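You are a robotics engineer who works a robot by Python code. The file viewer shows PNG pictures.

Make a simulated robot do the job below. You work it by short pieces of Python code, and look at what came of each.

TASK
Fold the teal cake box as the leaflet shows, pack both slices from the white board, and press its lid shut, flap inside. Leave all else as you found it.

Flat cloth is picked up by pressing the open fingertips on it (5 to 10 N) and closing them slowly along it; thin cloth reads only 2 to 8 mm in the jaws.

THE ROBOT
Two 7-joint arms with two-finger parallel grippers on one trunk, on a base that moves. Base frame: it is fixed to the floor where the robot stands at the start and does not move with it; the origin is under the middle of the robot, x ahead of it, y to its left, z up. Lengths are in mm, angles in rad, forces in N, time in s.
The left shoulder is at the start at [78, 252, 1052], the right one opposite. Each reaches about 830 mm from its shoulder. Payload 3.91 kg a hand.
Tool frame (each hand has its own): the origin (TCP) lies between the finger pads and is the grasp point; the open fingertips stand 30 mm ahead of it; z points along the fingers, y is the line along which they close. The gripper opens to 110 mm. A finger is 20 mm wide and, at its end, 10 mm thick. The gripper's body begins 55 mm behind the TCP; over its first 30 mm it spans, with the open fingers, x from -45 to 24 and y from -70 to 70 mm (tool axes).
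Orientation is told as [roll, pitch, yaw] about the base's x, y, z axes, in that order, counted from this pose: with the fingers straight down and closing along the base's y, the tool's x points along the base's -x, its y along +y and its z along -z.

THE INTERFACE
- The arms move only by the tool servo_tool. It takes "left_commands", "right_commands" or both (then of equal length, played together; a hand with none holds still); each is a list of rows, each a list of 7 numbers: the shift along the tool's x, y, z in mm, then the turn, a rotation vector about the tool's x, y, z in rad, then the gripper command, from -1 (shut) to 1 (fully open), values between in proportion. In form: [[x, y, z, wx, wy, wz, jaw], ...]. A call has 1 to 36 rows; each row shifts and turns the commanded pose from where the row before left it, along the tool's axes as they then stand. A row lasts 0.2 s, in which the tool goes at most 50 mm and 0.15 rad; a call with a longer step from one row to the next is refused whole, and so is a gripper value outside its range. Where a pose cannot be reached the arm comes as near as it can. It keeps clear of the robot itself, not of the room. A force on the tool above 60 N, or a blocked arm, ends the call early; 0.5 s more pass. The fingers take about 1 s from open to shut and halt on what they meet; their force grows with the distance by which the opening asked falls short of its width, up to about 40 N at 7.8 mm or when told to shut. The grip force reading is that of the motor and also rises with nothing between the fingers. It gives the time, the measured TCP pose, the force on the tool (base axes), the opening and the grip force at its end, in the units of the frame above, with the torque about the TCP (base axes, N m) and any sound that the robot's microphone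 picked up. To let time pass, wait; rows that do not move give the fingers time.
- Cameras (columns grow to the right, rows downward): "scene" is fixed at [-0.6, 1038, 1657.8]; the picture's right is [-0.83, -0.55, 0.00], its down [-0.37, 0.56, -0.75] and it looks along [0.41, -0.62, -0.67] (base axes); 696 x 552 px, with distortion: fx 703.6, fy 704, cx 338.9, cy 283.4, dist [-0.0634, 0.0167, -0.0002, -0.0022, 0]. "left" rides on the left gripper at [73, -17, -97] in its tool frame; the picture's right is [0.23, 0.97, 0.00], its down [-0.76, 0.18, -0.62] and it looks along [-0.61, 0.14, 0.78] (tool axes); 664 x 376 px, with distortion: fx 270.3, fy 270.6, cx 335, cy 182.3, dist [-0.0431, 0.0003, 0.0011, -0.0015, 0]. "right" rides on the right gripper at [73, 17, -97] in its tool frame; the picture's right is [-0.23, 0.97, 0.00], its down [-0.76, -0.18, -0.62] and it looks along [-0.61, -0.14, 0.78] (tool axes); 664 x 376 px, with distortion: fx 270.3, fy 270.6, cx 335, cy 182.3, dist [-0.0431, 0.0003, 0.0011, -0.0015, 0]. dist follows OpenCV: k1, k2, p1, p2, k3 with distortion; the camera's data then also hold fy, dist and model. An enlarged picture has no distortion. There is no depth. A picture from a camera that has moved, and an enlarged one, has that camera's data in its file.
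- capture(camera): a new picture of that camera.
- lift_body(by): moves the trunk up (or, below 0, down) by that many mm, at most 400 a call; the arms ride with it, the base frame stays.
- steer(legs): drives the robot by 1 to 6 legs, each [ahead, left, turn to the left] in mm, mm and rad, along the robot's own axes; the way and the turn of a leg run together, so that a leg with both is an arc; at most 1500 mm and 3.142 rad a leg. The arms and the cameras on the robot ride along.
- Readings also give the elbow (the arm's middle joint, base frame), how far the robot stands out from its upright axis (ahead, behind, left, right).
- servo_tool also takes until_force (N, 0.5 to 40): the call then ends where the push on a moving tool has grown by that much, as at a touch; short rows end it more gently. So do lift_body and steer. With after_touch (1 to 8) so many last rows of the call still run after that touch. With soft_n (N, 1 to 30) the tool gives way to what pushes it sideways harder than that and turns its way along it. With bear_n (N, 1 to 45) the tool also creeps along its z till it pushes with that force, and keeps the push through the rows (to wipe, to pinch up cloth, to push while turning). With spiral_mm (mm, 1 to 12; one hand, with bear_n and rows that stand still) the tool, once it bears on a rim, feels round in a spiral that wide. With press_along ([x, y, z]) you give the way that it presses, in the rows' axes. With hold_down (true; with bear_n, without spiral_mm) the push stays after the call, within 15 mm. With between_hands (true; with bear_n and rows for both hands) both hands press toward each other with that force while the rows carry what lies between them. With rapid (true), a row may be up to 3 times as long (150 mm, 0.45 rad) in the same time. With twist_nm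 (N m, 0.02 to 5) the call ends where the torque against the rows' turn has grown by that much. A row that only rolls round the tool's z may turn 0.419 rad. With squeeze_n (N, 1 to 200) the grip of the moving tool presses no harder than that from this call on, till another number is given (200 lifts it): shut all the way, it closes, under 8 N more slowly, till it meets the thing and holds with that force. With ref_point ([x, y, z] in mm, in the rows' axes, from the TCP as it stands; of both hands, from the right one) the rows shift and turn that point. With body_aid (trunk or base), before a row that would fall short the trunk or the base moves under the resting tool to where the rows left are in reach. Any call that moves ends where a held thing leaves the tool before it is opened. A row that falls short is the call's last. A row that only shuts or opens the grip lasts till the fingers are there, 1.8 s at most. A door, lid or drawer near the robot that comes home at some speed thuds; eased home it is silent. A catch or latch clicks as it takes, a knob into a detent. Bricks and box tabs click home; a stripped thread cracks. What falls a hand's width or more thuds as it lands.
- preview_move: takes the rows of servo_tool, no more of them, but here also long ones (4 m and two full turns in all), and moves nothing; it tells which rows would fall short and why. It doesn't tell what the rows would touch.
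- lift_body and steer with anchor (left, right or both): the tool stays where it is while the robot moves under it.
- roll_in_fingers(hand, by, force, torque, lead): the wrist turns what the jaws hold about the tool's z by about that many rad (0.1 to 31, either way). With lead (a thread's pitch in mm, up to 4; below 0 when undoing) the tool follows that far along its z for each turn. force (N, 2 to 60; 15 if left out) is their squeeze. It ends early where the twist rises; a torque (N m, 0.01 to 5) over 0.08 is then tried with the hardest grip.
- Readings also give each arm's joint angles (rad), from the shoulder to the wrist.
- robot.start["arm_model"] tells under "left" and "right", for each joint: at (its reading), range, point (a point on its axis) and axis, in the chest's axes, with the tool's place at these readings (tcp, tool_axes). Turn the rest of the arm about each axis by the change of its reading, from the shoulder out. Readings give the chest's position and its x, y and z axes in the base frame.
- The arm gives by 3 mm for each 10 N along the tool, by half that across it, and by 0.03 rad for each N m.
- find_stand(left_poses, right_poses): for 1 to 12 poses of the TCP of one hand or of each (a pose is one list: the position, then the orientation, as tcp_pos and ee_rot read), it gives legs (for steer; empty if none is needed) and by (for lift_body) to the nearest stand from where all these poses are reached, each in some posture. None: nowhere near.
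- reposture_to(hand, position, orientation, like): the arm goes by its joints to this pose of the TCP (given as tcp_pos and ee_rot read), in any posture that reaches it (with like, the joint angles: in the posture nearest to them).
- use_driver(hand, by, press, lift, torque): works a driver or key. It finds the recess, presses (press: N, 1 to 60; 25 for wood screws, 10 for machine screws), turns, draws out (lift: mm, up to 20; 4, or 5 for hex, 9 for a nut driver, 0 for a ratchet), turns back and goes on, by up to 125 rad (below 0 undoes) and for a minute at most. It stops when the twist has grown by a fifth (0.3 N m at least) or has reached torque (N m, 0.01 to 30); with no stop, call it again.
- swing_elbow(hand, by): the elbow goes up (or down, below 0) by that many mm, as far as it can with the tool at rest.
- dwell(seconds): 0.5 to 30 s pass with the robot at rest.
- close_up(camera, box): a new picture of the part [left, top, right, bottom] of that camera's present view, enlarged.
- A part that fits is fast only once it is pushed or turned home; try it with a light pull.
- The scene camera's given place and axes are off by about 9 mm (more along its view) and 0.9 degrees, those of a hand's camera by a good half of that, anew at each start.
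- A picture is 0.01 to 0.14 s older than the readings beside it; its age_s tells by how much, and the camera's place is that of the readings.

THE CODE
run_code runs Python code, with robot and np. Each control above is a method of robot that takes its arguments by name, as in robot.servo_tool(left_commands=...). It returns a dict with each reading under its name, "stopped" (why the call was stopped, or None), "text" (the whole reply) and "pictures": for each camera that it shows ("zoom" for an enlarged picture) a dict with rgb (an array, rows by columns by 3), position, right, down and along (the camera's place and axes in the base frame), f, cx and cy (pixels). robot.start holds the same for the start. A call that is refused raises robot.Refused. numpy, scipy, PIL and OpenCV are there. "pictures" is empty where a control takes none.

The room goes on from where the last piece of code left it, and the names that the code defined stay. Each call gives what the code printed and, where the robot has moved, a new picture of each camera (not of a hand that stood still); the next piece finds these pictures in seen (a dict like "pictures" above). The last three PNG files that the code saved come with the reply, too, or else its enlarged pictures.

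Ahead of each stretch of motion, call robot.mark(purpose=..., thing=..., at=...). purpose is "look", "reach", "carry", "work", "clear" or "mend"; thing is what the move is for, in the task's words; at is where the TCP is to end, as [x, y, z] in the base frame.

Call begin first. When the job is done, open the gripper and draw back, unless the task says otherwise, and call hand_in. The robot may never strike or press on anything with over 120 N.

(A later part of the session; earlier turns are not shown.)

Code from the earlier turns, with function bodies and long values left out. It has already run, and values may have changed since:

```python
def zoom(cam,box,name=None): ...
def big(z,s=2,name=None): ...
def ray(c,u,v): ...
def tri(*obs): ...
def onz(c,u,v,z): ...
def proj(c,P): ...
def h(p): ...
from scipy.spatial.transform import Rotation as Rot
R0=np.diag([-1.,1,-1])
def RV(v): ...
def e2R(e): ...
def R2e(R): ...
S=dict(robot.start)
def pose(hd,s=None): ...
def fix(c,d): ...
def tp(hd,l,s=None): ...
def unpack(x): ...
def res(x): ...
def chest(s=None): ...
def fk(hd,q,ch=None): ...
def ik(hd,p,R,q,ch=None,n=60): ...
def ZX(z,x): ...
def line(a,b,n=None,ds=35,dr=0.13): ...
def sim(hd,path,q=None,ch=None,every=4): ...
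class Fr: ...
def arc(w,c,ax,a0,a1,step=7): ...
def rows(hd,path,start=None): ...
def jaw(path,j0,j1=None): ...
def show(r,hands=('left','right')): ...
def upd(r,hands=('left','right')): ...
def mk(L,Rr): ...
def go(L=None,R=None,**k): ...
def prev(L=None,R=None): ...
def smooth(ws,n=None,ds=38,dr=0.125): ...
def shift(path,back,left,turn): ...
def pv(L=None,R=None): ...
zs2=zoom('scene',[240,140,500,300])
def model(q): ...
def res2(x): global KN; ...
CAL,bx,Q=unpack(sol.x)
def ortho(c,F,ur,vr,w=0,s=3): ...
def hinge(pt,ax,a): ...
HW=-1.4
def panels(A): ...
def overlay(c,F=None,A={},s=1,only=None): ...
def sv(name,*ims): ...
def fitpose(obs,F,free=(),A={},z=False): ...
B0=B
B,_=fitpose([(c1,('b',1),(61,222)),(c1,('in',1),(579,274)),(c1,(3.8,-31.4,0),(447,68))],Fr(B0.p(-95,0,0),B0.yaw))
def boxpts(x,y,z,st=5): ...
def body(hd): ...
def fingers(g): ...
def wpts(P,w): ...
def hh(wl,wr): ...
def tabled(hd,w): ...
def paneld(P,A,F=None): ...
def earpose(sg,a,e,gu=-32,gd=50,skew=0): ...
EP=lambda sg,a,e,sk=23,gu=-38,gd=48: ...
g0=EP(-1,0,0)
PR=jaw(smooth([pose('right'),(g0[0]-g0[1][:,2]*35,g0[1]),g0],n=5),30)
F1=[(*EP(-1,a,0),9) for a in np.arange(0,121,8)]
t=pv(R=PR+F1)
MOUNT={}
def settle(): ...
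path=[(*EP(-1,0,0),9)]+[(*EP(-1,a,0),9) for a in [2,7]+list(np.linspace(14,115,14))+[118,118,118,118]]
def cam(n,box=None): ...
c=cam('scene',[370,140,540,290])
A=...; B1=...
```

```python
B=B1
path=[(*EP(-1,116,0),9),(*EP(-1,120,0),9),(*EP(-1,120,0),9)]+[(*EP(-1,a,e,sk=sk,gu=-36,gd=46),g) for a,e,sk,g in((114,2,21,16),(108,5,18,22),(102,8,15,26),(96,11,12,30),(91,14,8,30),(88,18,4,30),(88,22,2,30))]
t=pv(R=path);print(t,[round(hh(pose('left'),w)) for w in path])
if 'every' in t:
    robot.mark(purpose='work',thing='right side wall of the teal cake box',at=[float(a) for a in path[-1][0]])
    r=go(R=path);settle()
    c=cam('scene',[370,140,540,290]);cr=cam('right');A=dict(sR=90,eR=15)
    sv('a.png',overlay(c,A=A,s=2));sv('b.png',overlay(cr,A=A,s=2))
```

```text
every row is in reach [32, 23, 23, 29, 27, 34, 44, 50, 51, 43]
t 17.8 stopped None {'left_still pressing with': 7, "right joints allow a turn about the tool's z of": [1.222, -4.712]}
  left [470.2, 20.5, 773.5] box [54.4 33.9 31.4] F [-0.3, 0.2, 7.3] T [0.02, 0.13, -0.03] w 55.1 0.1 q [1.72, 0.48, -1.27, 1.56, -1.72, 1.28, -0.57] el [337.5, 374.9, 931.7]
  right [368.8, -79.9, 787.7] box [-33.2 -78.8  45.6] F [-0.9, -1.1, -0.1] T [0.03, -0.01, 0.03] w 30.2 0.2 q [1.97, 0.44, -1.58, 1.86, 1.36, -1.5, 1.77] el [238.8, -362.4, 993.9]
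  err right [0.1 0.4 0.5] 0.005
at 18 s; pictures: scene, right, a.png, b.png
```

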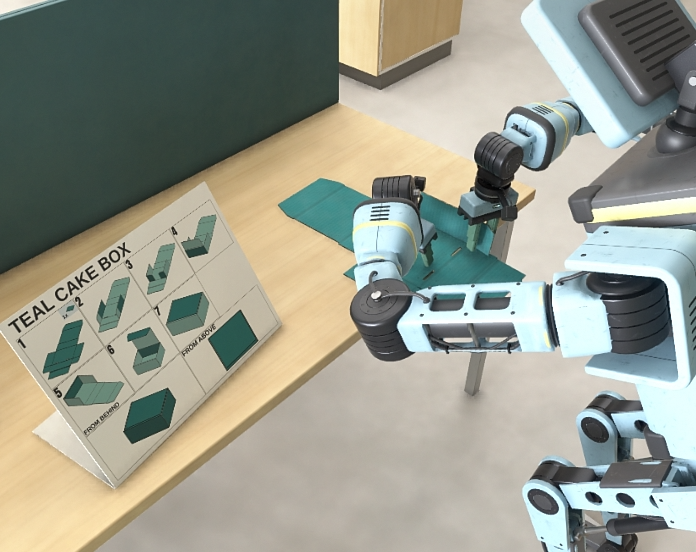

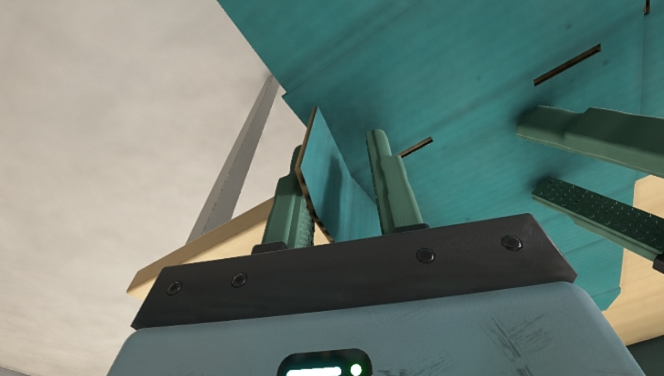

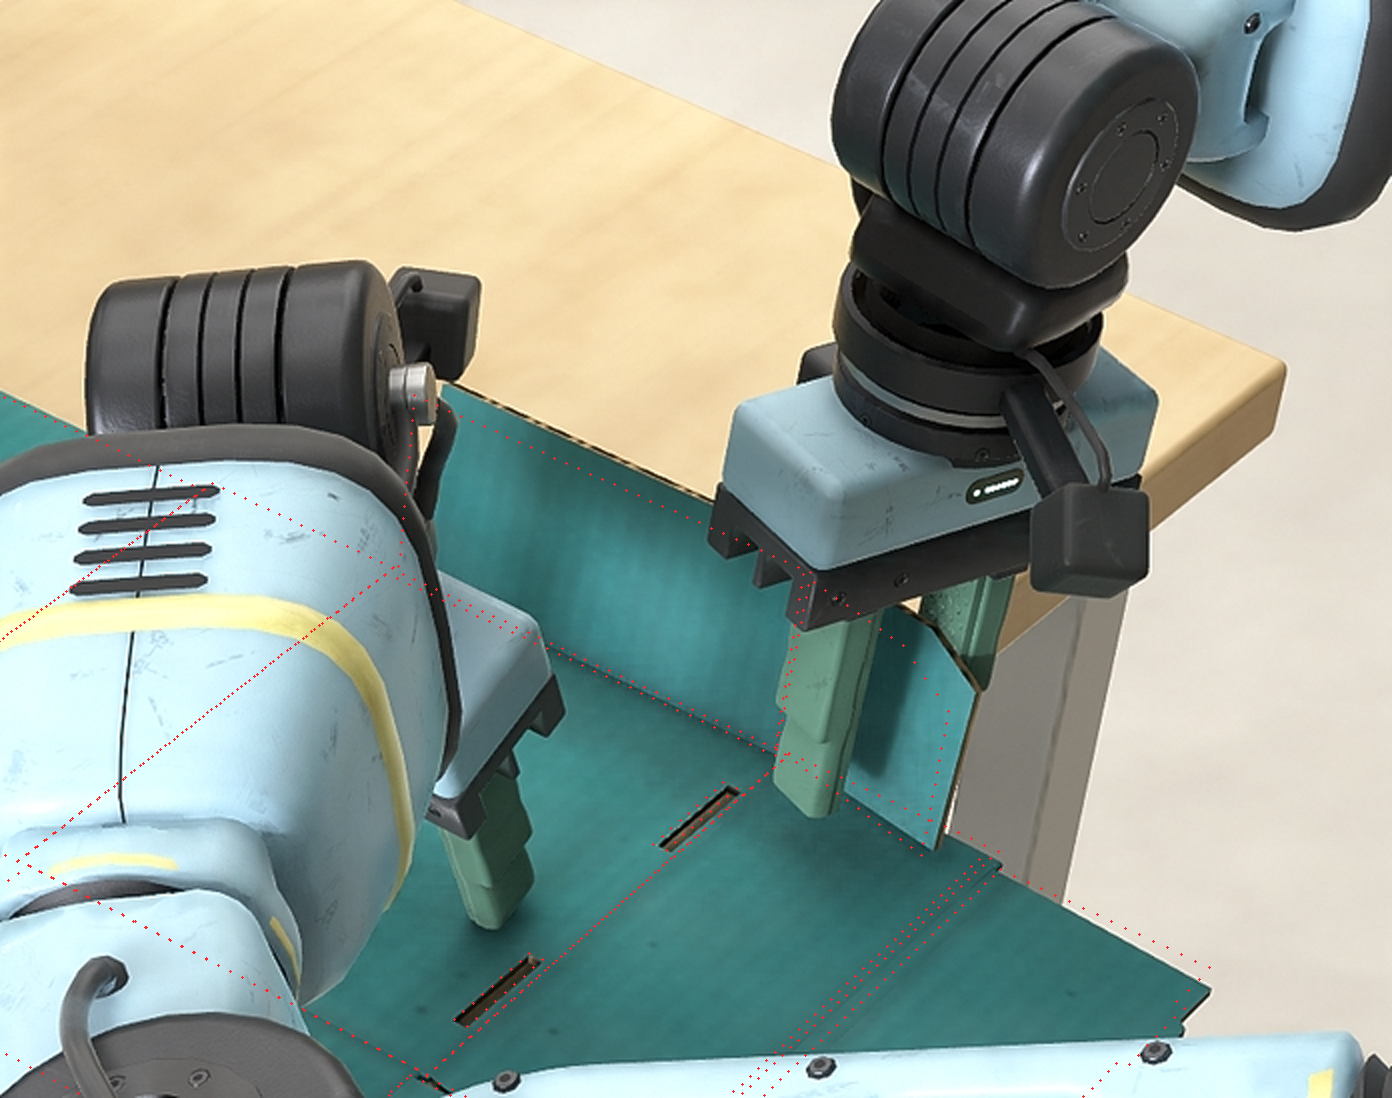

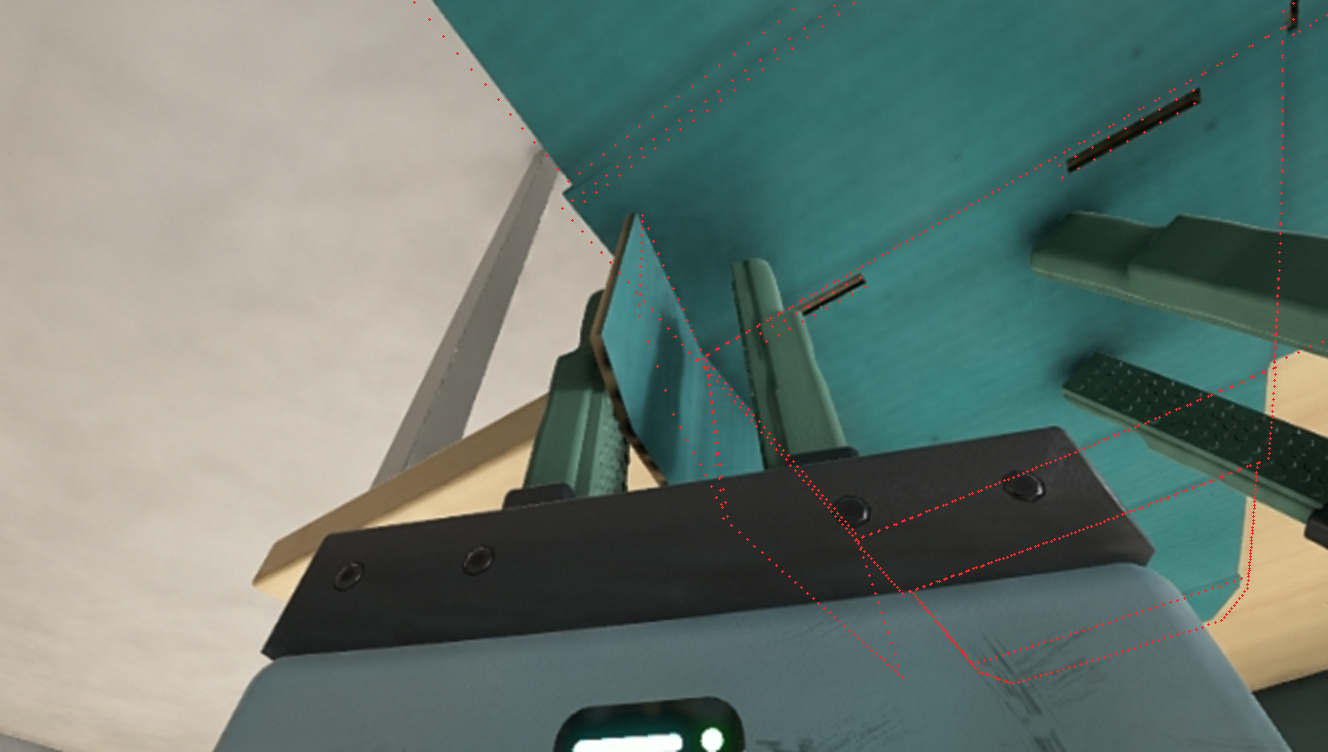

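```python
B1,A=fitpose([(c,('sR',2),h((445,384))),(c,('eR',4),h((935,850))),(c,('eR',3),h((976,692))),(c,('eR',2),h((932,628))),(c,('in',10),h((1210,987))),(c,('f',2),h((1002,863))),(c,(3.8,-68.4,0),h((733,789))),(c,(3.8,68.4,0),h((461,1023))),(c,(3.8,31.4,0),h((535,958))),
 (cr,('eR',4),h((637,215))),(cr,('eR',3),h((600,340))),(cr,(3.8,31.4,0),h((1068,166))),(cr,(3.8,-31.4,0),h((863,279)))],B,free=('sR','eR','f'),A=dict(sR=80,eR=15))
print(B.inv(B1.o))
r=upd(robot.dwell(seconds=1))
```

```text
fit [410.9  -5.  742.1] -8.02 deg {'sR': 79.8, 'eR': 13.8, 'f': -1.8} res [-0.4 -1.  -2.3  0.1 -0.8  0.2 -0.3 -0.4 -0.7 -0.2 -1.2 -0.3  0.   0.1
 -0.7  1.1  0.8  0.4 -0.7 -0.5 -2.  -1.8 -2.4  0.4  0.1 -1.1  0. ]
[-1.1  1.   0. ]
t 18.9 stopped None {'left_mean force': [0.18, 0.04, 6.26], 'left_still pressing with': 7, 'right_mean force': [-0.77, -0.94, -0.34]}
  left [470.2, 20.5, 773.5] box [54.4 33.9 31.4] F [0.4, 0.0, 6.6] T [-0.03, 0.08, -0.01] w 55.1 0.1 q [1.72, 0.48, -1.27, 1.56, -1.72, 1.28, -0.57] el [337.5, 374.9, 931.7]
  right [368.8, -80.4, 787.7] box [-33.1 -79.3  45.6] F [-1.4, -0.7, 0.2] T [-0.01, -0.05, -0.02] w 30.2 0.4 q [1.97, 0.44, -1.58, 1.86, 1.36, -1.5, 1.77] el [239.6, -365.2, 995.7]
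at 19 s; pictures: scene
```

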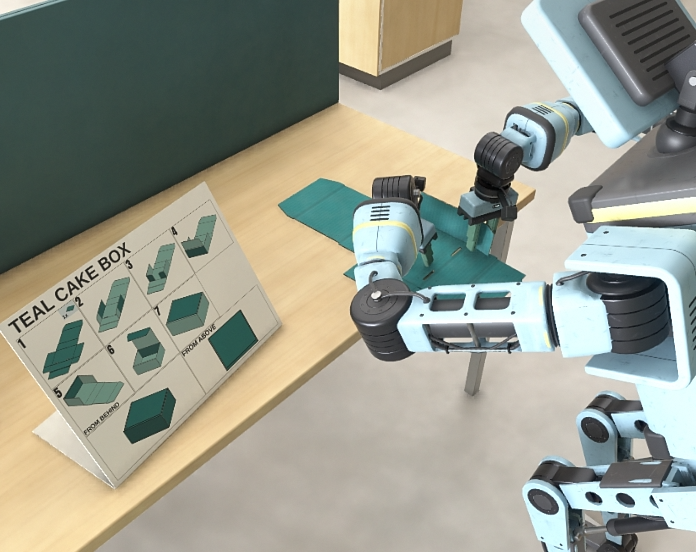

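```python
B=B1;p,R=pose('right')
robot.mark(purpose='work',thing='right side wall of the teal cake box',at=[float(a) for a in p])
r=go(R=[(p,R,85)]*4);settle()
c=cam('scene',[370,140,540,290]);cr=cam('right');A=dict(sR=60,eR=5,f=-1.8)
sv('a.png',overlay(c,A=A,s=2));sv('b.png',overlay(cr,A=A,s=2))
```

```text
t 20.2 stopped None {'left_mean force': [0.14, 0.47, 6.68], 'left_still pressing with': 7, 'right_mean force': [0.12, -0.45, 0.03], "right joints allow a turn about the tool's z of": [1.222, -4.712]}
  left [470.2, 20.5, 773.5] box [55.2 33.5 31.4] F [-0.8, 0.5, 6.7] T [-0.04, 0.08, -0.04] w 55.1 0.0 q [1.72, 0.48, -1.27, 1.56, -1.72, 1.28, -0.57] el [337.5, 374.9, 931.7]
  right [368.9, -78.6, 787.5] box [-31.3 -78.8  45.4] F [0.8, -0.3, 0.8] T [-0.02, 0.02, 0.0] w 85.5 0.4 q [1.96, 0.44, -1.59, 1.86, 1.36, -1.5, 1.78] el [239.6, -365.2, 995.7]
  err right [ 0.1  1.8 -0.2] 0.003
at 20 s; pictures: scene, right, a.png, b.png
```

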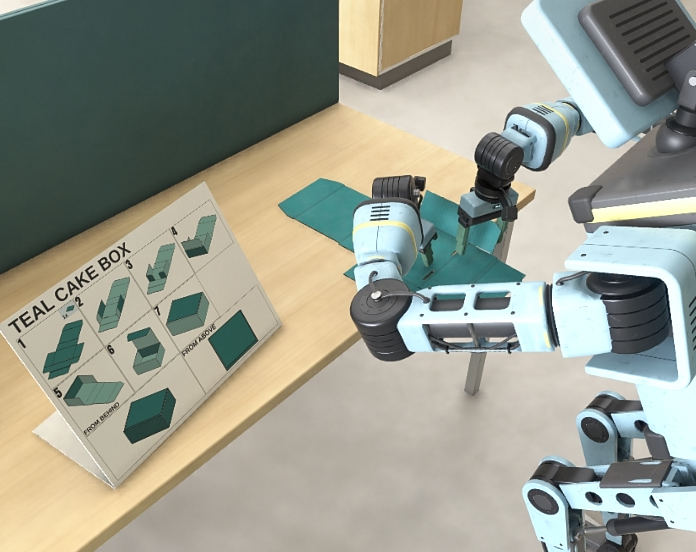

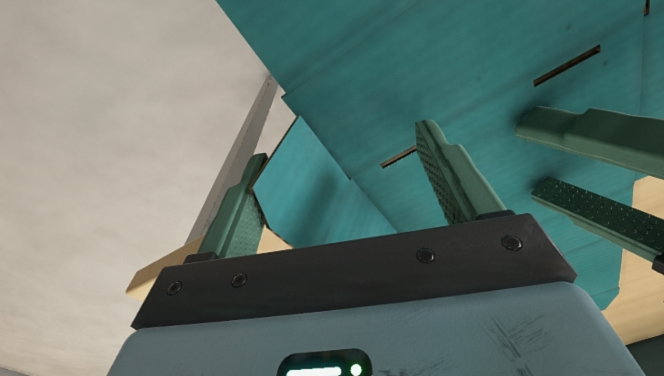

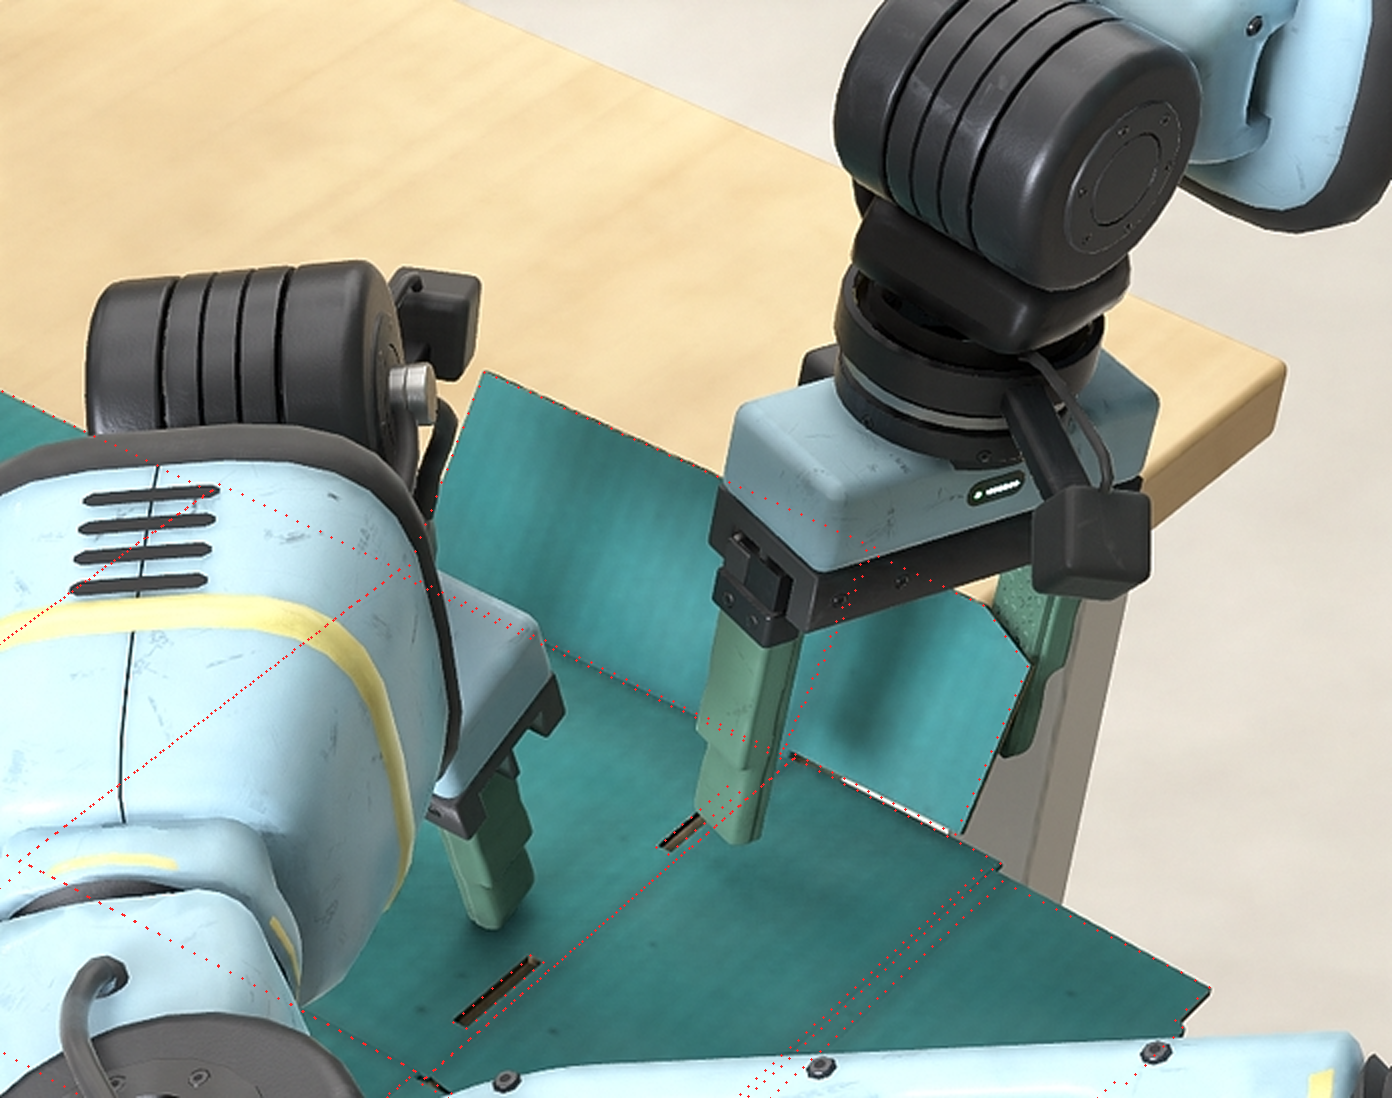

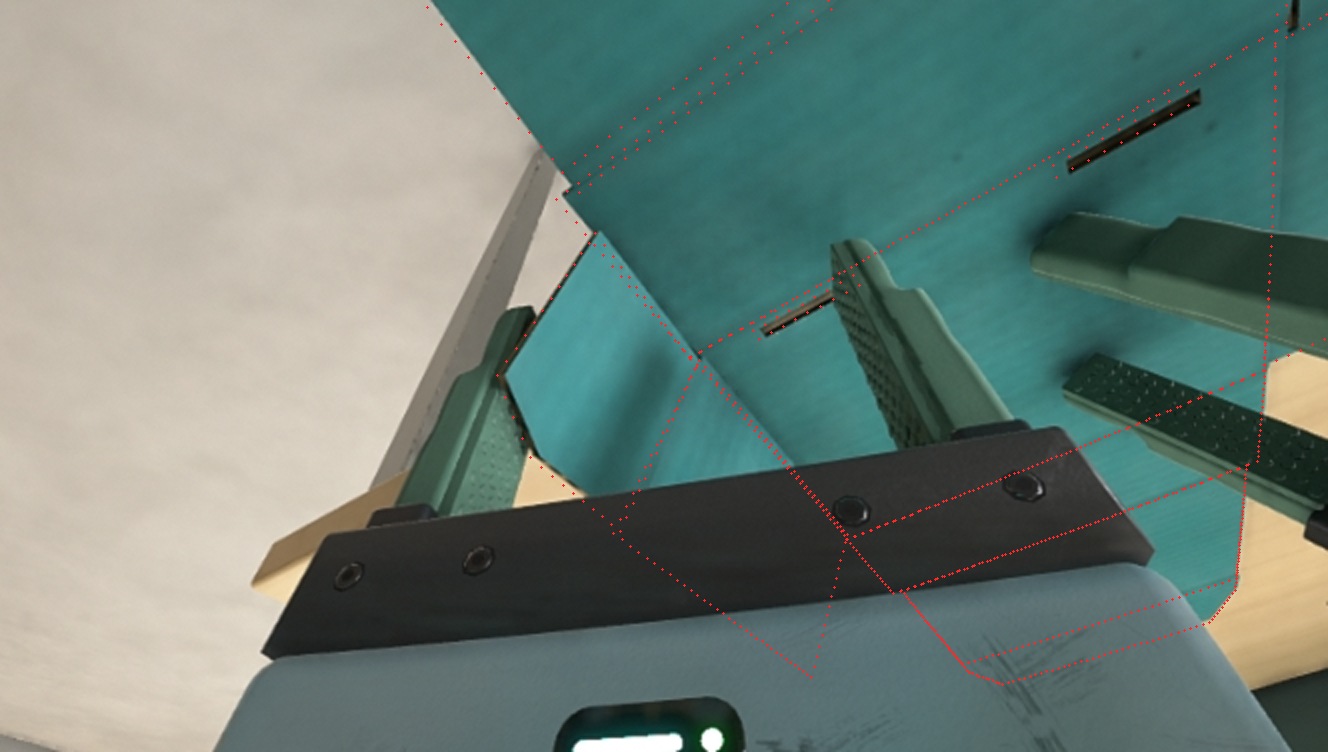

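```python
def down(yaw,lv=0,lu=0):
    # box axes; wrist leans to +v by lv and to +u by lu (deg)
    return RV(np.radians([-lv,lu,0]))@RV([0,0,np.radians(yaw)])@R0
def tippts(g):
    o=[]
    for s in(1,-1):
        for x in(-10,10):
            o+=[(x,s*g/2,30),(x,s*(g/2+4),30)]
            for t in np.linspace(0,np.pi/2,5): o.append((x*.92,s*(g/2+6+4*np.sin(t)),26+4*np.cos(t)))
    return np.array(o)
def touch(P,n,R,g=0,along=None):
    # TCP so that the fingertip's support point along n lies on the plane through P; the tip's middle faces P
    T=tippts(g)@R.T;mid=R@np.array([0,0,26.]);return P-mid-n*((T-mid)@n).max()
def wallpush(sg,a,R,r=50,u=30):
    a=np.radians(a);d=np.array([0,sg*np.cos(a),np.sin(a)]);n=np.array([0,-sg*np.sin(a),np.cos(a)])
    return B.w(touch(np.array([u,sg*91.8,HW])+d*r-n*1.5,n,R),R)
Rw=down(-10,-25)
push=[(*wallpush(-1,a,Rw,r=rr),0) for a,rr in((60,54),(75,54),(90,53),(105,52),(120,51),(132,50),(141,50),(146,50),(148,50),(148,50),(148,50),(148,50))]
print([B.inv(w[0]) for w in push[:9]])
pre=smooth([pose('right'),B.w([-30,-88,85],down(-20,-5)),B.w([-12,-125,101],down(-17,-12)),B.w([14,-160,92],down(-13,-20)),B.w(B.inv(push[0][0])+[0,-6,2],Rw)],n=8)
pre=[(*w,g) for w,g in zip(pre,(85,80,65,45,25,8,0,0))]
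A=dict(sR=57,eR=3,f=-1.8)
print([round(min(paneld(wpts(fingers(w[2]),w),A).values())) for w in pre],[round(hh(pose('left'),w)) for w in pre+push])
t=pv(R=pre+push);print(t)
```

```text
[array([  30. , -141. ,   62.5]), array([  30. , -129.1,   71. ]), array([  30. , -115. ,   75.2]), array([  30. , -100.1,   75.3]), array([ 30. , -85.7,  71.2]), array([ 30. , -75.6,  65. ]), array([ 30. , -68.5,  59.3]), array([ 30. , -65. ,  55.6]), array([ 30. , -63.8,  54.1])]
[0, 0, 7, 17, 17, 17, 10, 3] [41, 42, 48, 63, 82, 98, 98, 90, 85, 72, 58, 43, 30, 22, 18, 17, 16, 16, 16, 16]
every row is in reach
at 20 s; pictures: scene
```

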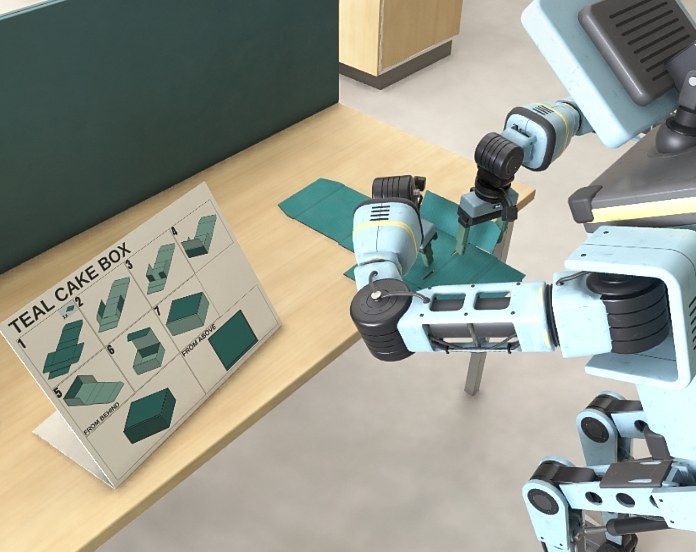

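```python
Rw=down(-10,-32)
push=[(*wallpush(-1,a,Rw,r=rr),0) for a,rr in((60,54),(76,54),(93,53),(110,52),(122,51),(132,50),(141,50),(148,50),(148,50),(148,50),(148,50),(148,50))]
pre=smooth([pose('right'),B.w([-30,-88,85],down(-20,-6)),B.w([-12,-125,101],down(-17,-15)),B.w([14,-162,90],down(-13,-25)),B.w(B.inv(push[0][0])+[0,-8,2],Rw)],n=8)
pre=[(*w,g) for w,g in zip(pre,(85,80,65,45,25,8,0,0))]
robot.mark(purpose='work',thing='right side wall of the teal cake box',at=[float(a) for a in push[-1][0]])
r=go(R=pre+push[:4]);settle()
if not r['stopped']: r=go(R=push[4:],until_force=7);settle()
c=cam('scene',[370,140,540,290]);cr=cam('right');A=dict(sR=147,eR=3,f=-1.8)
sv('a.png',overlay(c,A=A,s=2));sv('b.png',overlay(cr,A=A,s=2),overlay(cam('left'),A=A,s=2))
```

```text
t 23.0 stopped None {'left_still pressing with': 7, "right joints allow a turn about the tool's z of": [1.92, -4.014]}
  left [470.2, 20.6, 773.5] box [55.2 33.6 31.4] F [-0.1, 1.0, 6.8] T [0.01, 0.11, -0.03] w 55.1 0.0 q [1.72, 0.48, -1.27, 1.56, -1.72, 1.28, -0.57] el [337.6, 372.6, 934.1]
  right [425.6, -107.6, 814.2] box [ 28.9 -99.6  72.1] F [0.3, -1.5, -1.1] T [-0.08, 0.01, 0.02] w 0.2 31.0 q [1.82, 0.65, -1.36, 1.72, 1.62, -1.16, 1.13] el [191.2, -424.6, 966.6]
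  err right [-1.4 -2.2 -0.9] 0.008
t 25.2 stopped stopped in row 4 (right hand): the force on the tool changed by as much as was asked; the commanded pose now lies on the row's line, as far along as the tool got {'left_still pressing with': 7, "right joints allow a turn about the tool's z of": [1.745, -4.014], 'stopped in row 4 (right hand)': "the force on the tool changed by as much as was asked; the commanded pose now lies on the row's line, as far along as the tool got"}
  left [470.3, 20.9, 773.5] box [55.2 33.9 31.4] F [-0.1, 0.8, 8.0] T [-0.02, 0.11, -0.07] w 55.1 0.0 q [1.72, 0.48, -1.27, 1.56, -1.72, 1.28, -0.57] el [337.4, 375.2, 929.6]
  right [432.3, -80.7, 800.0] box [ 31.8 -72.   57.9] F [-1.3, -2.8, 1.5] T [-0.06, 0.0, 0.02] w 0.2 30.9 q [1.8, 0.58, -1.36, 1.68, 1.59, -1.14, 1.16] el [203.8, -402.2, 958.3]
  err right [ 0.9 -6.1  6.1] 0.007
at 25 s; pictures: scene, right, a.png, b.png
```

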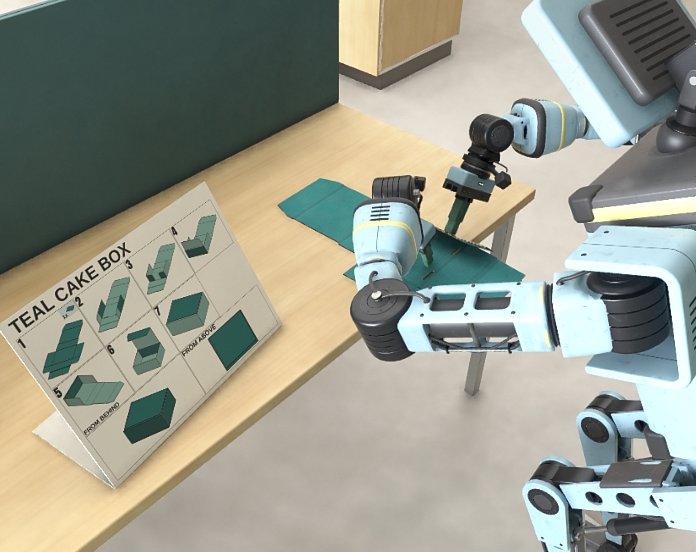

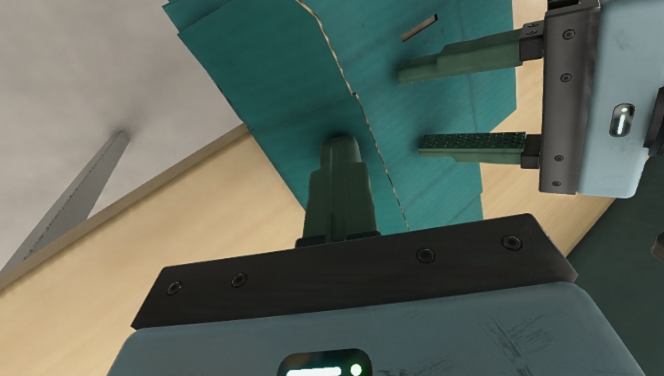

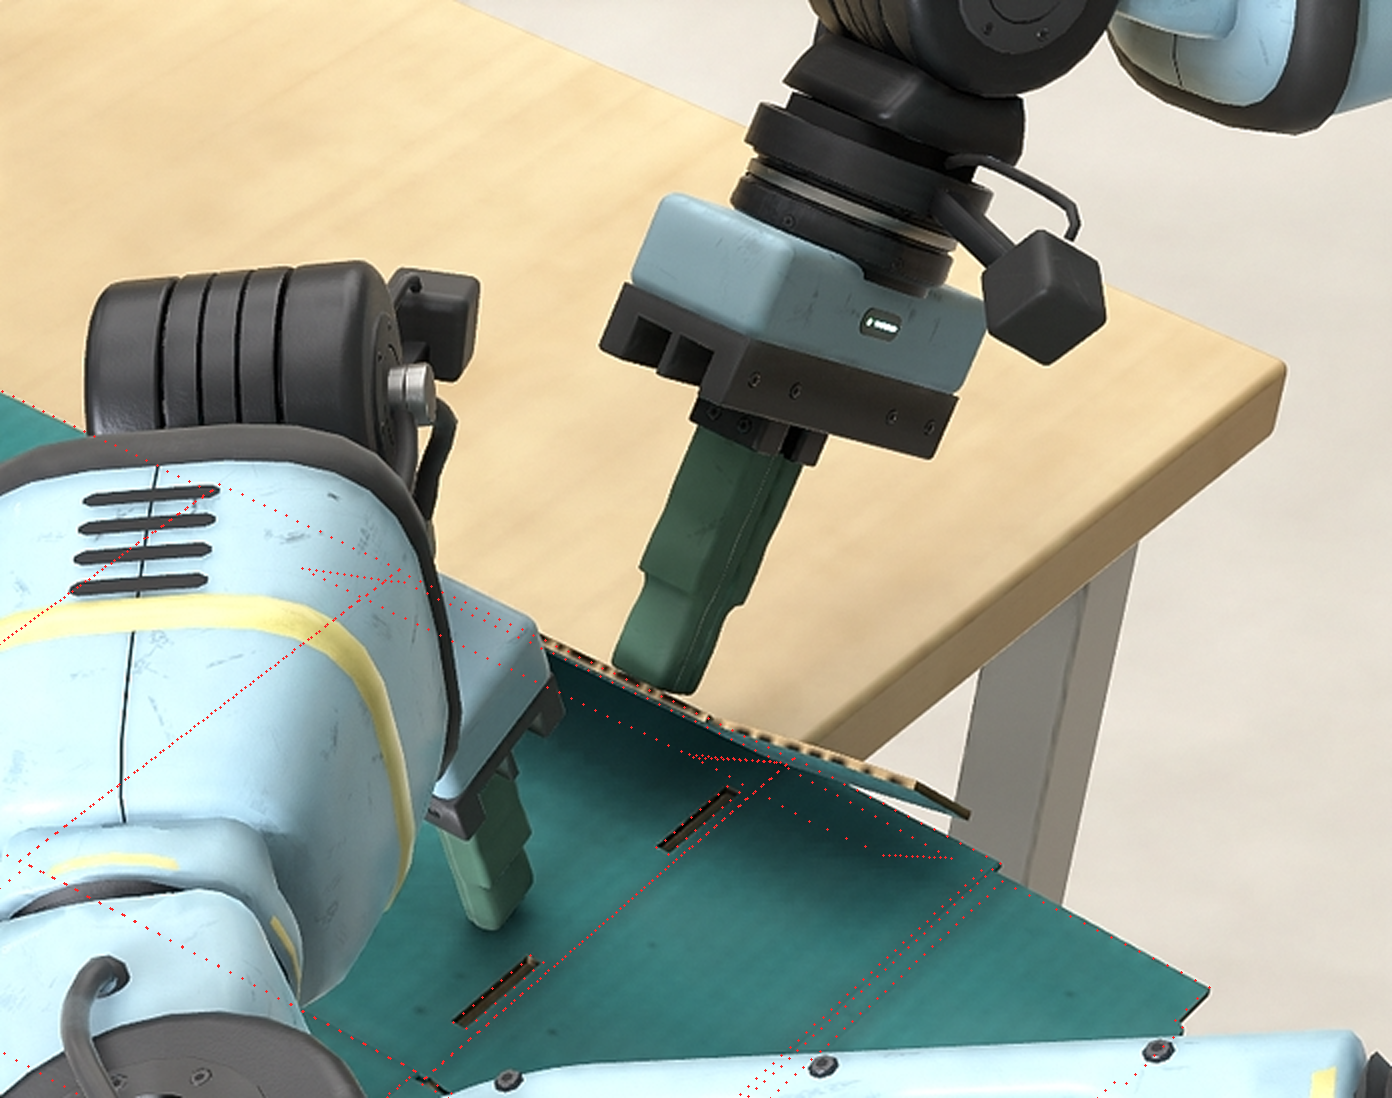

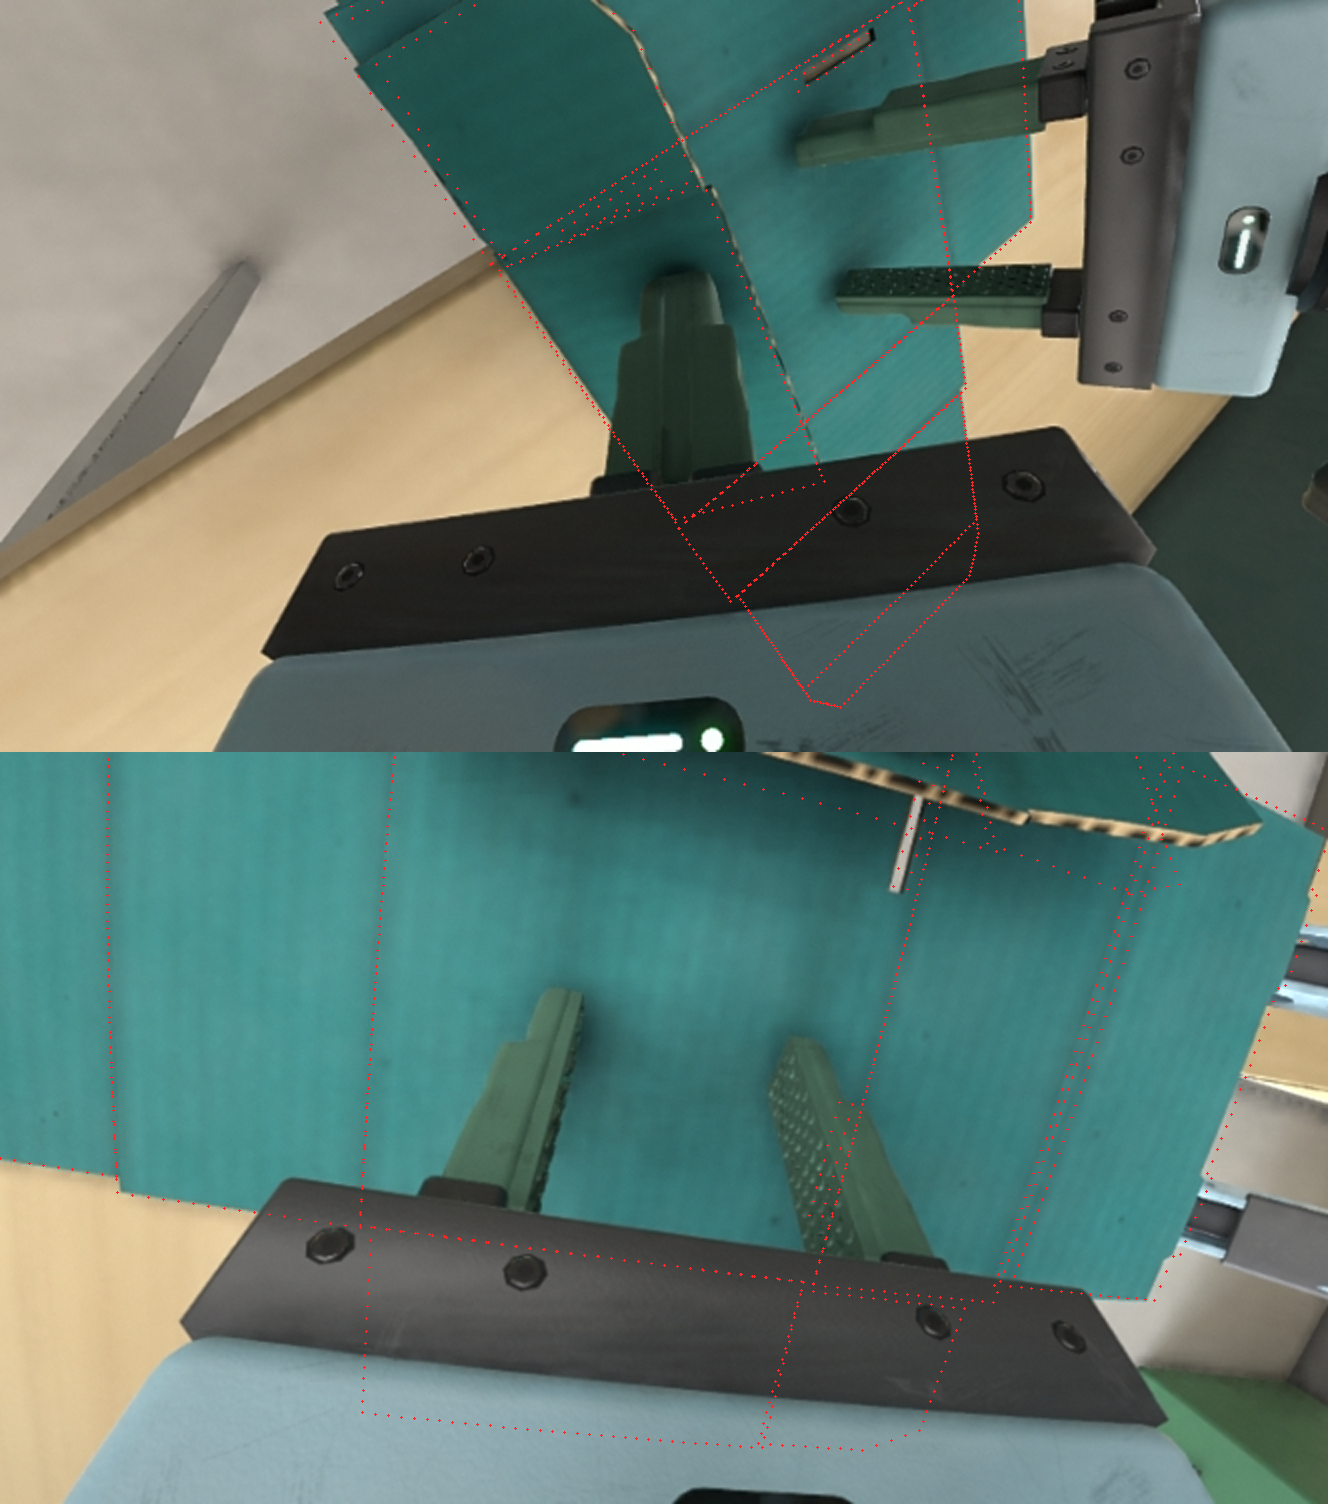

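```python
B1,A=fitpose([(c,('sR',3),h((708,722))),(c,('eR',3),h((912,790))),(c,('eR',4),h((966,819))),(c,('in',10),h((1210,987))),(c,('f',2),h((1002,863))),(c,(3.8,-68.4,0),h((733,789))),(c,(3.8,68.4,0),h((460,1025))),(c,(3.8,31.4,0),h((534,959))),
 (cr,('sR',3),h((713,186)))],B,free=('sR','eR','f'),A=dict(sR=135,eR=-10))
B=B1
def earpush(sg,e,R,r=44,w=14,a=90):
    T=hinge([0,sg*91.8,HW],[sg,0,0],a)@hinge([2,0,HW],[0,1,0],e)
    P=(T@np.array([2-r,sg*(91.8+w),-2.9,1]))[:3];n=T[:3,2]
    return B.w(touch(P,n,R),R)
back=[(*wallpush(-1,a,Rw,r=rr),0) for a,rr in((125,52),(108,53),(90,54))]
e0=B.w([-42,-135,45],down(-10,-20))
back+=jaw(smooth([back[-1],B.w([10,-150,62],down(-10,-29)),B.w([-25,-150,50],down(-10,-24)),e0],n=4),0)
print(pv(R=back),[round(tabled('right',w)) for w in back])
robot.mark(purpose='reach',thing='right ear of the teal cake box',at=[float(a) for a in e0[0]])
r=go(R=back);settle()
c=cam('scene',[370,140,540,290]);cr=cam('right');A=dict(sR=80,eR=0,f=-1.8)
sv('a.png',overlay(c,A=A,s=2));sv('b.png',overlay(cr,A=A,s=2))
```

```text
fit [410.9  -3.6 742.1] -8.06 deg {'sR': 137.9, 'eR': -8.3, 'f': -1.2} res [-0.4  1.5  0.6 -0.3  0.7  0.8 -1.  -0.5 -1.8  0.2 -0.8  1.4 -1.4  1.4
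  0.2  1.2 -5.1  1.1  0. ]
every row is in reach [40, 46, 47, 39, 30, 28, 39]
t 27.2 stopped None {'left_still pressing with': 7, "right joints allow a turn about the tool's z of": [1.571, -4.363]}
  left [470.4, 21.0, 773.5] box [55.5 32.7 31.4] F [0.4, -0.3, 7.3] T [-0.03, 0.1, 0.01] w 55.1 0.1 q [1.72, 0.48, -1.27, 1.56, -1.72, 1.28, -0.57] el [337.4, 375.2, 929.6]
  right [352.7, -131.9, 788.5] box [ -39.6 -135.2   46.4] F [-0.1, -0.1, 0.2] T [0.01, 0.02, 0.02] w 0.2 31.3 q [1.81, 0.76, -1.43, 1.99, 1.45, -1.26, 1.34] el [167.2, -446.9, 971.3]
  err right [ 2.4 -0.5  1.4] 0.002
at 27 s; pictures: scene, right, a.png, b.png
```

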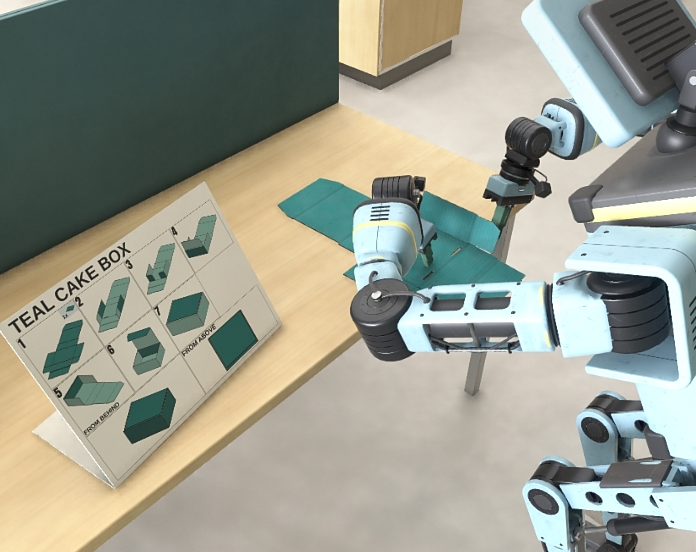

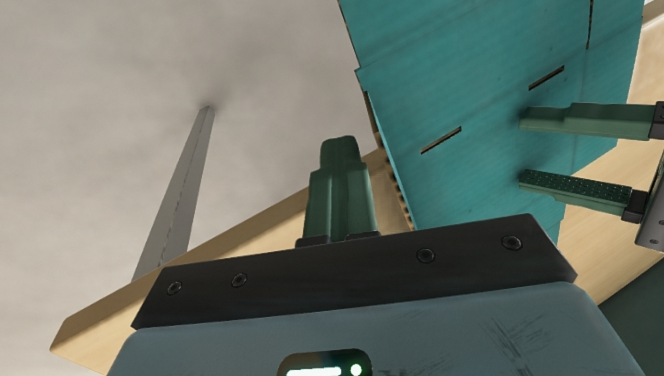

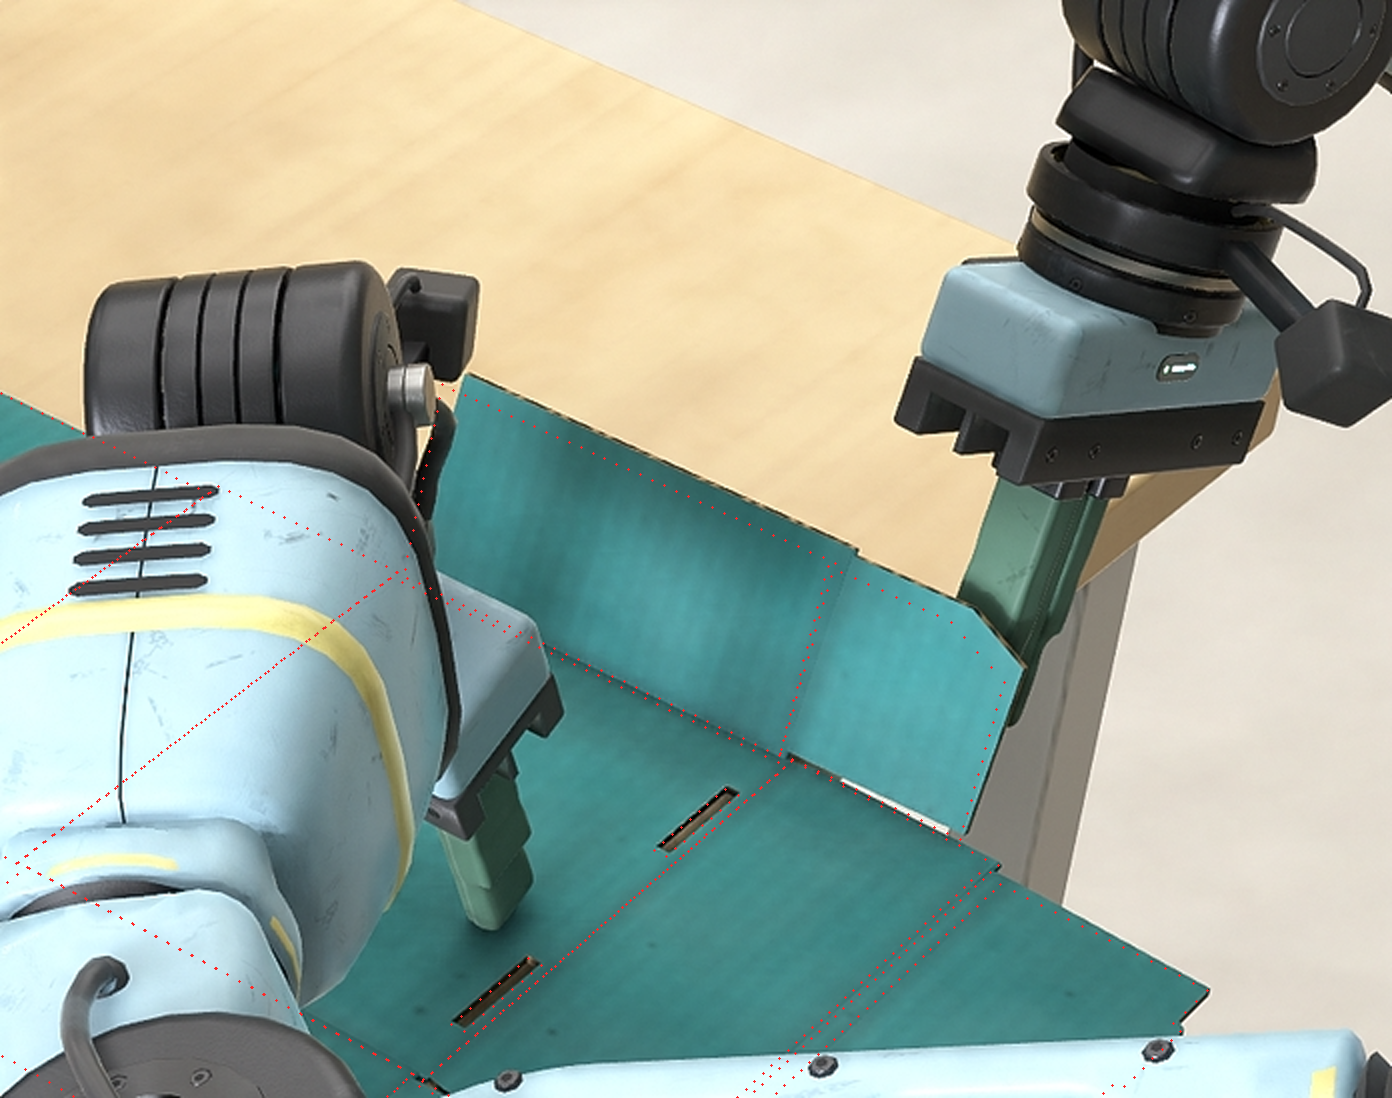

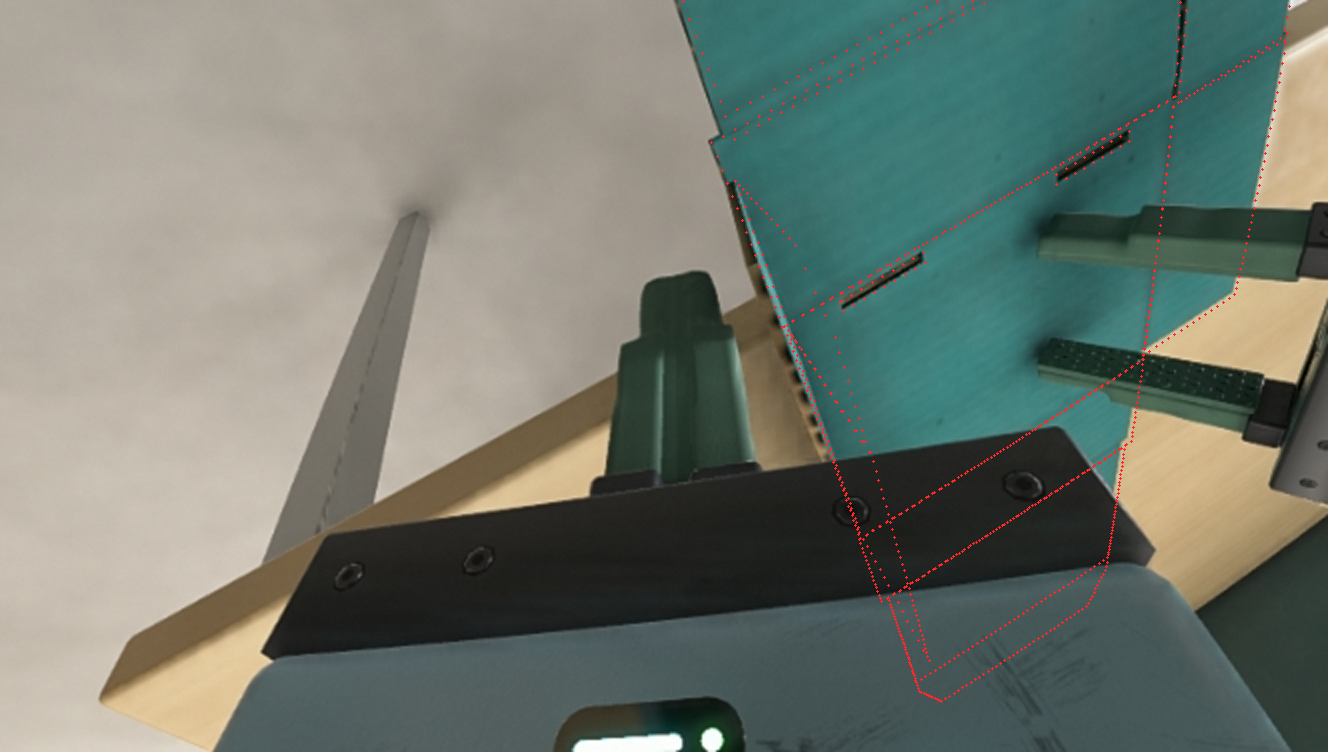

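```python
B1,A=fitpose([(c,('sR',3),h((857,551))),(c,('sR',2),h((467,374))),(c,('eR',3),h((1022,668))),(c,('eR',2),h((975,608))),(c,('eR',4),h((965,834))),(c,('in',10),h((1210,987))),(c,('f',2),h((1002,863))),(c,(3.8,-68.4,0),h((733,789))),(c,(3.8,68.4,0),h((460,1025))),(c,(3.8,31.4,0),h((534,959))),
 (cr,('sL',2),h((1235,293))),(cr,('f',2),h((710,141)))],B,free=('sR','eR','f'),A=dict(sR=70,eR=0))
B=B1
c=fix(zs2,CAL['scene'])
for uv in [(209,145),(211,149),(193,138),(55,222),(70,230),(72,229)]: print(B0.inv(onz(c,*uv,740.8)))
sv('a.png',big(zoom('scene',[300,170,370,215]),1),big(zoom('scene',[270,195,340,240]),1))
```

```text
fit [410.7  -4.5 742.1] -8.01 deg {'sR': 69.4, 'eR': -1.2, 'f': -1.6} res [ 0.4 -0.  -0.4  0.2  1.2  1.2 -0.4  0.6 -0.2  0.6 -0.5 -0.2 -1.1 -0.
  0.   0.6 -0.2  0.6  1.2  0.4 -0.8  0.9 -0.6  1.6  0. ]
[344.  -87.9   0. ]
[338.1 -84.3   0. ]
[362.9 -86.8   0. ]
[360.2  89.6   0. ]
[342.   89.3   0. ]
[341.8  87.1   0. ]
at 27 s; pictures: a.png
```

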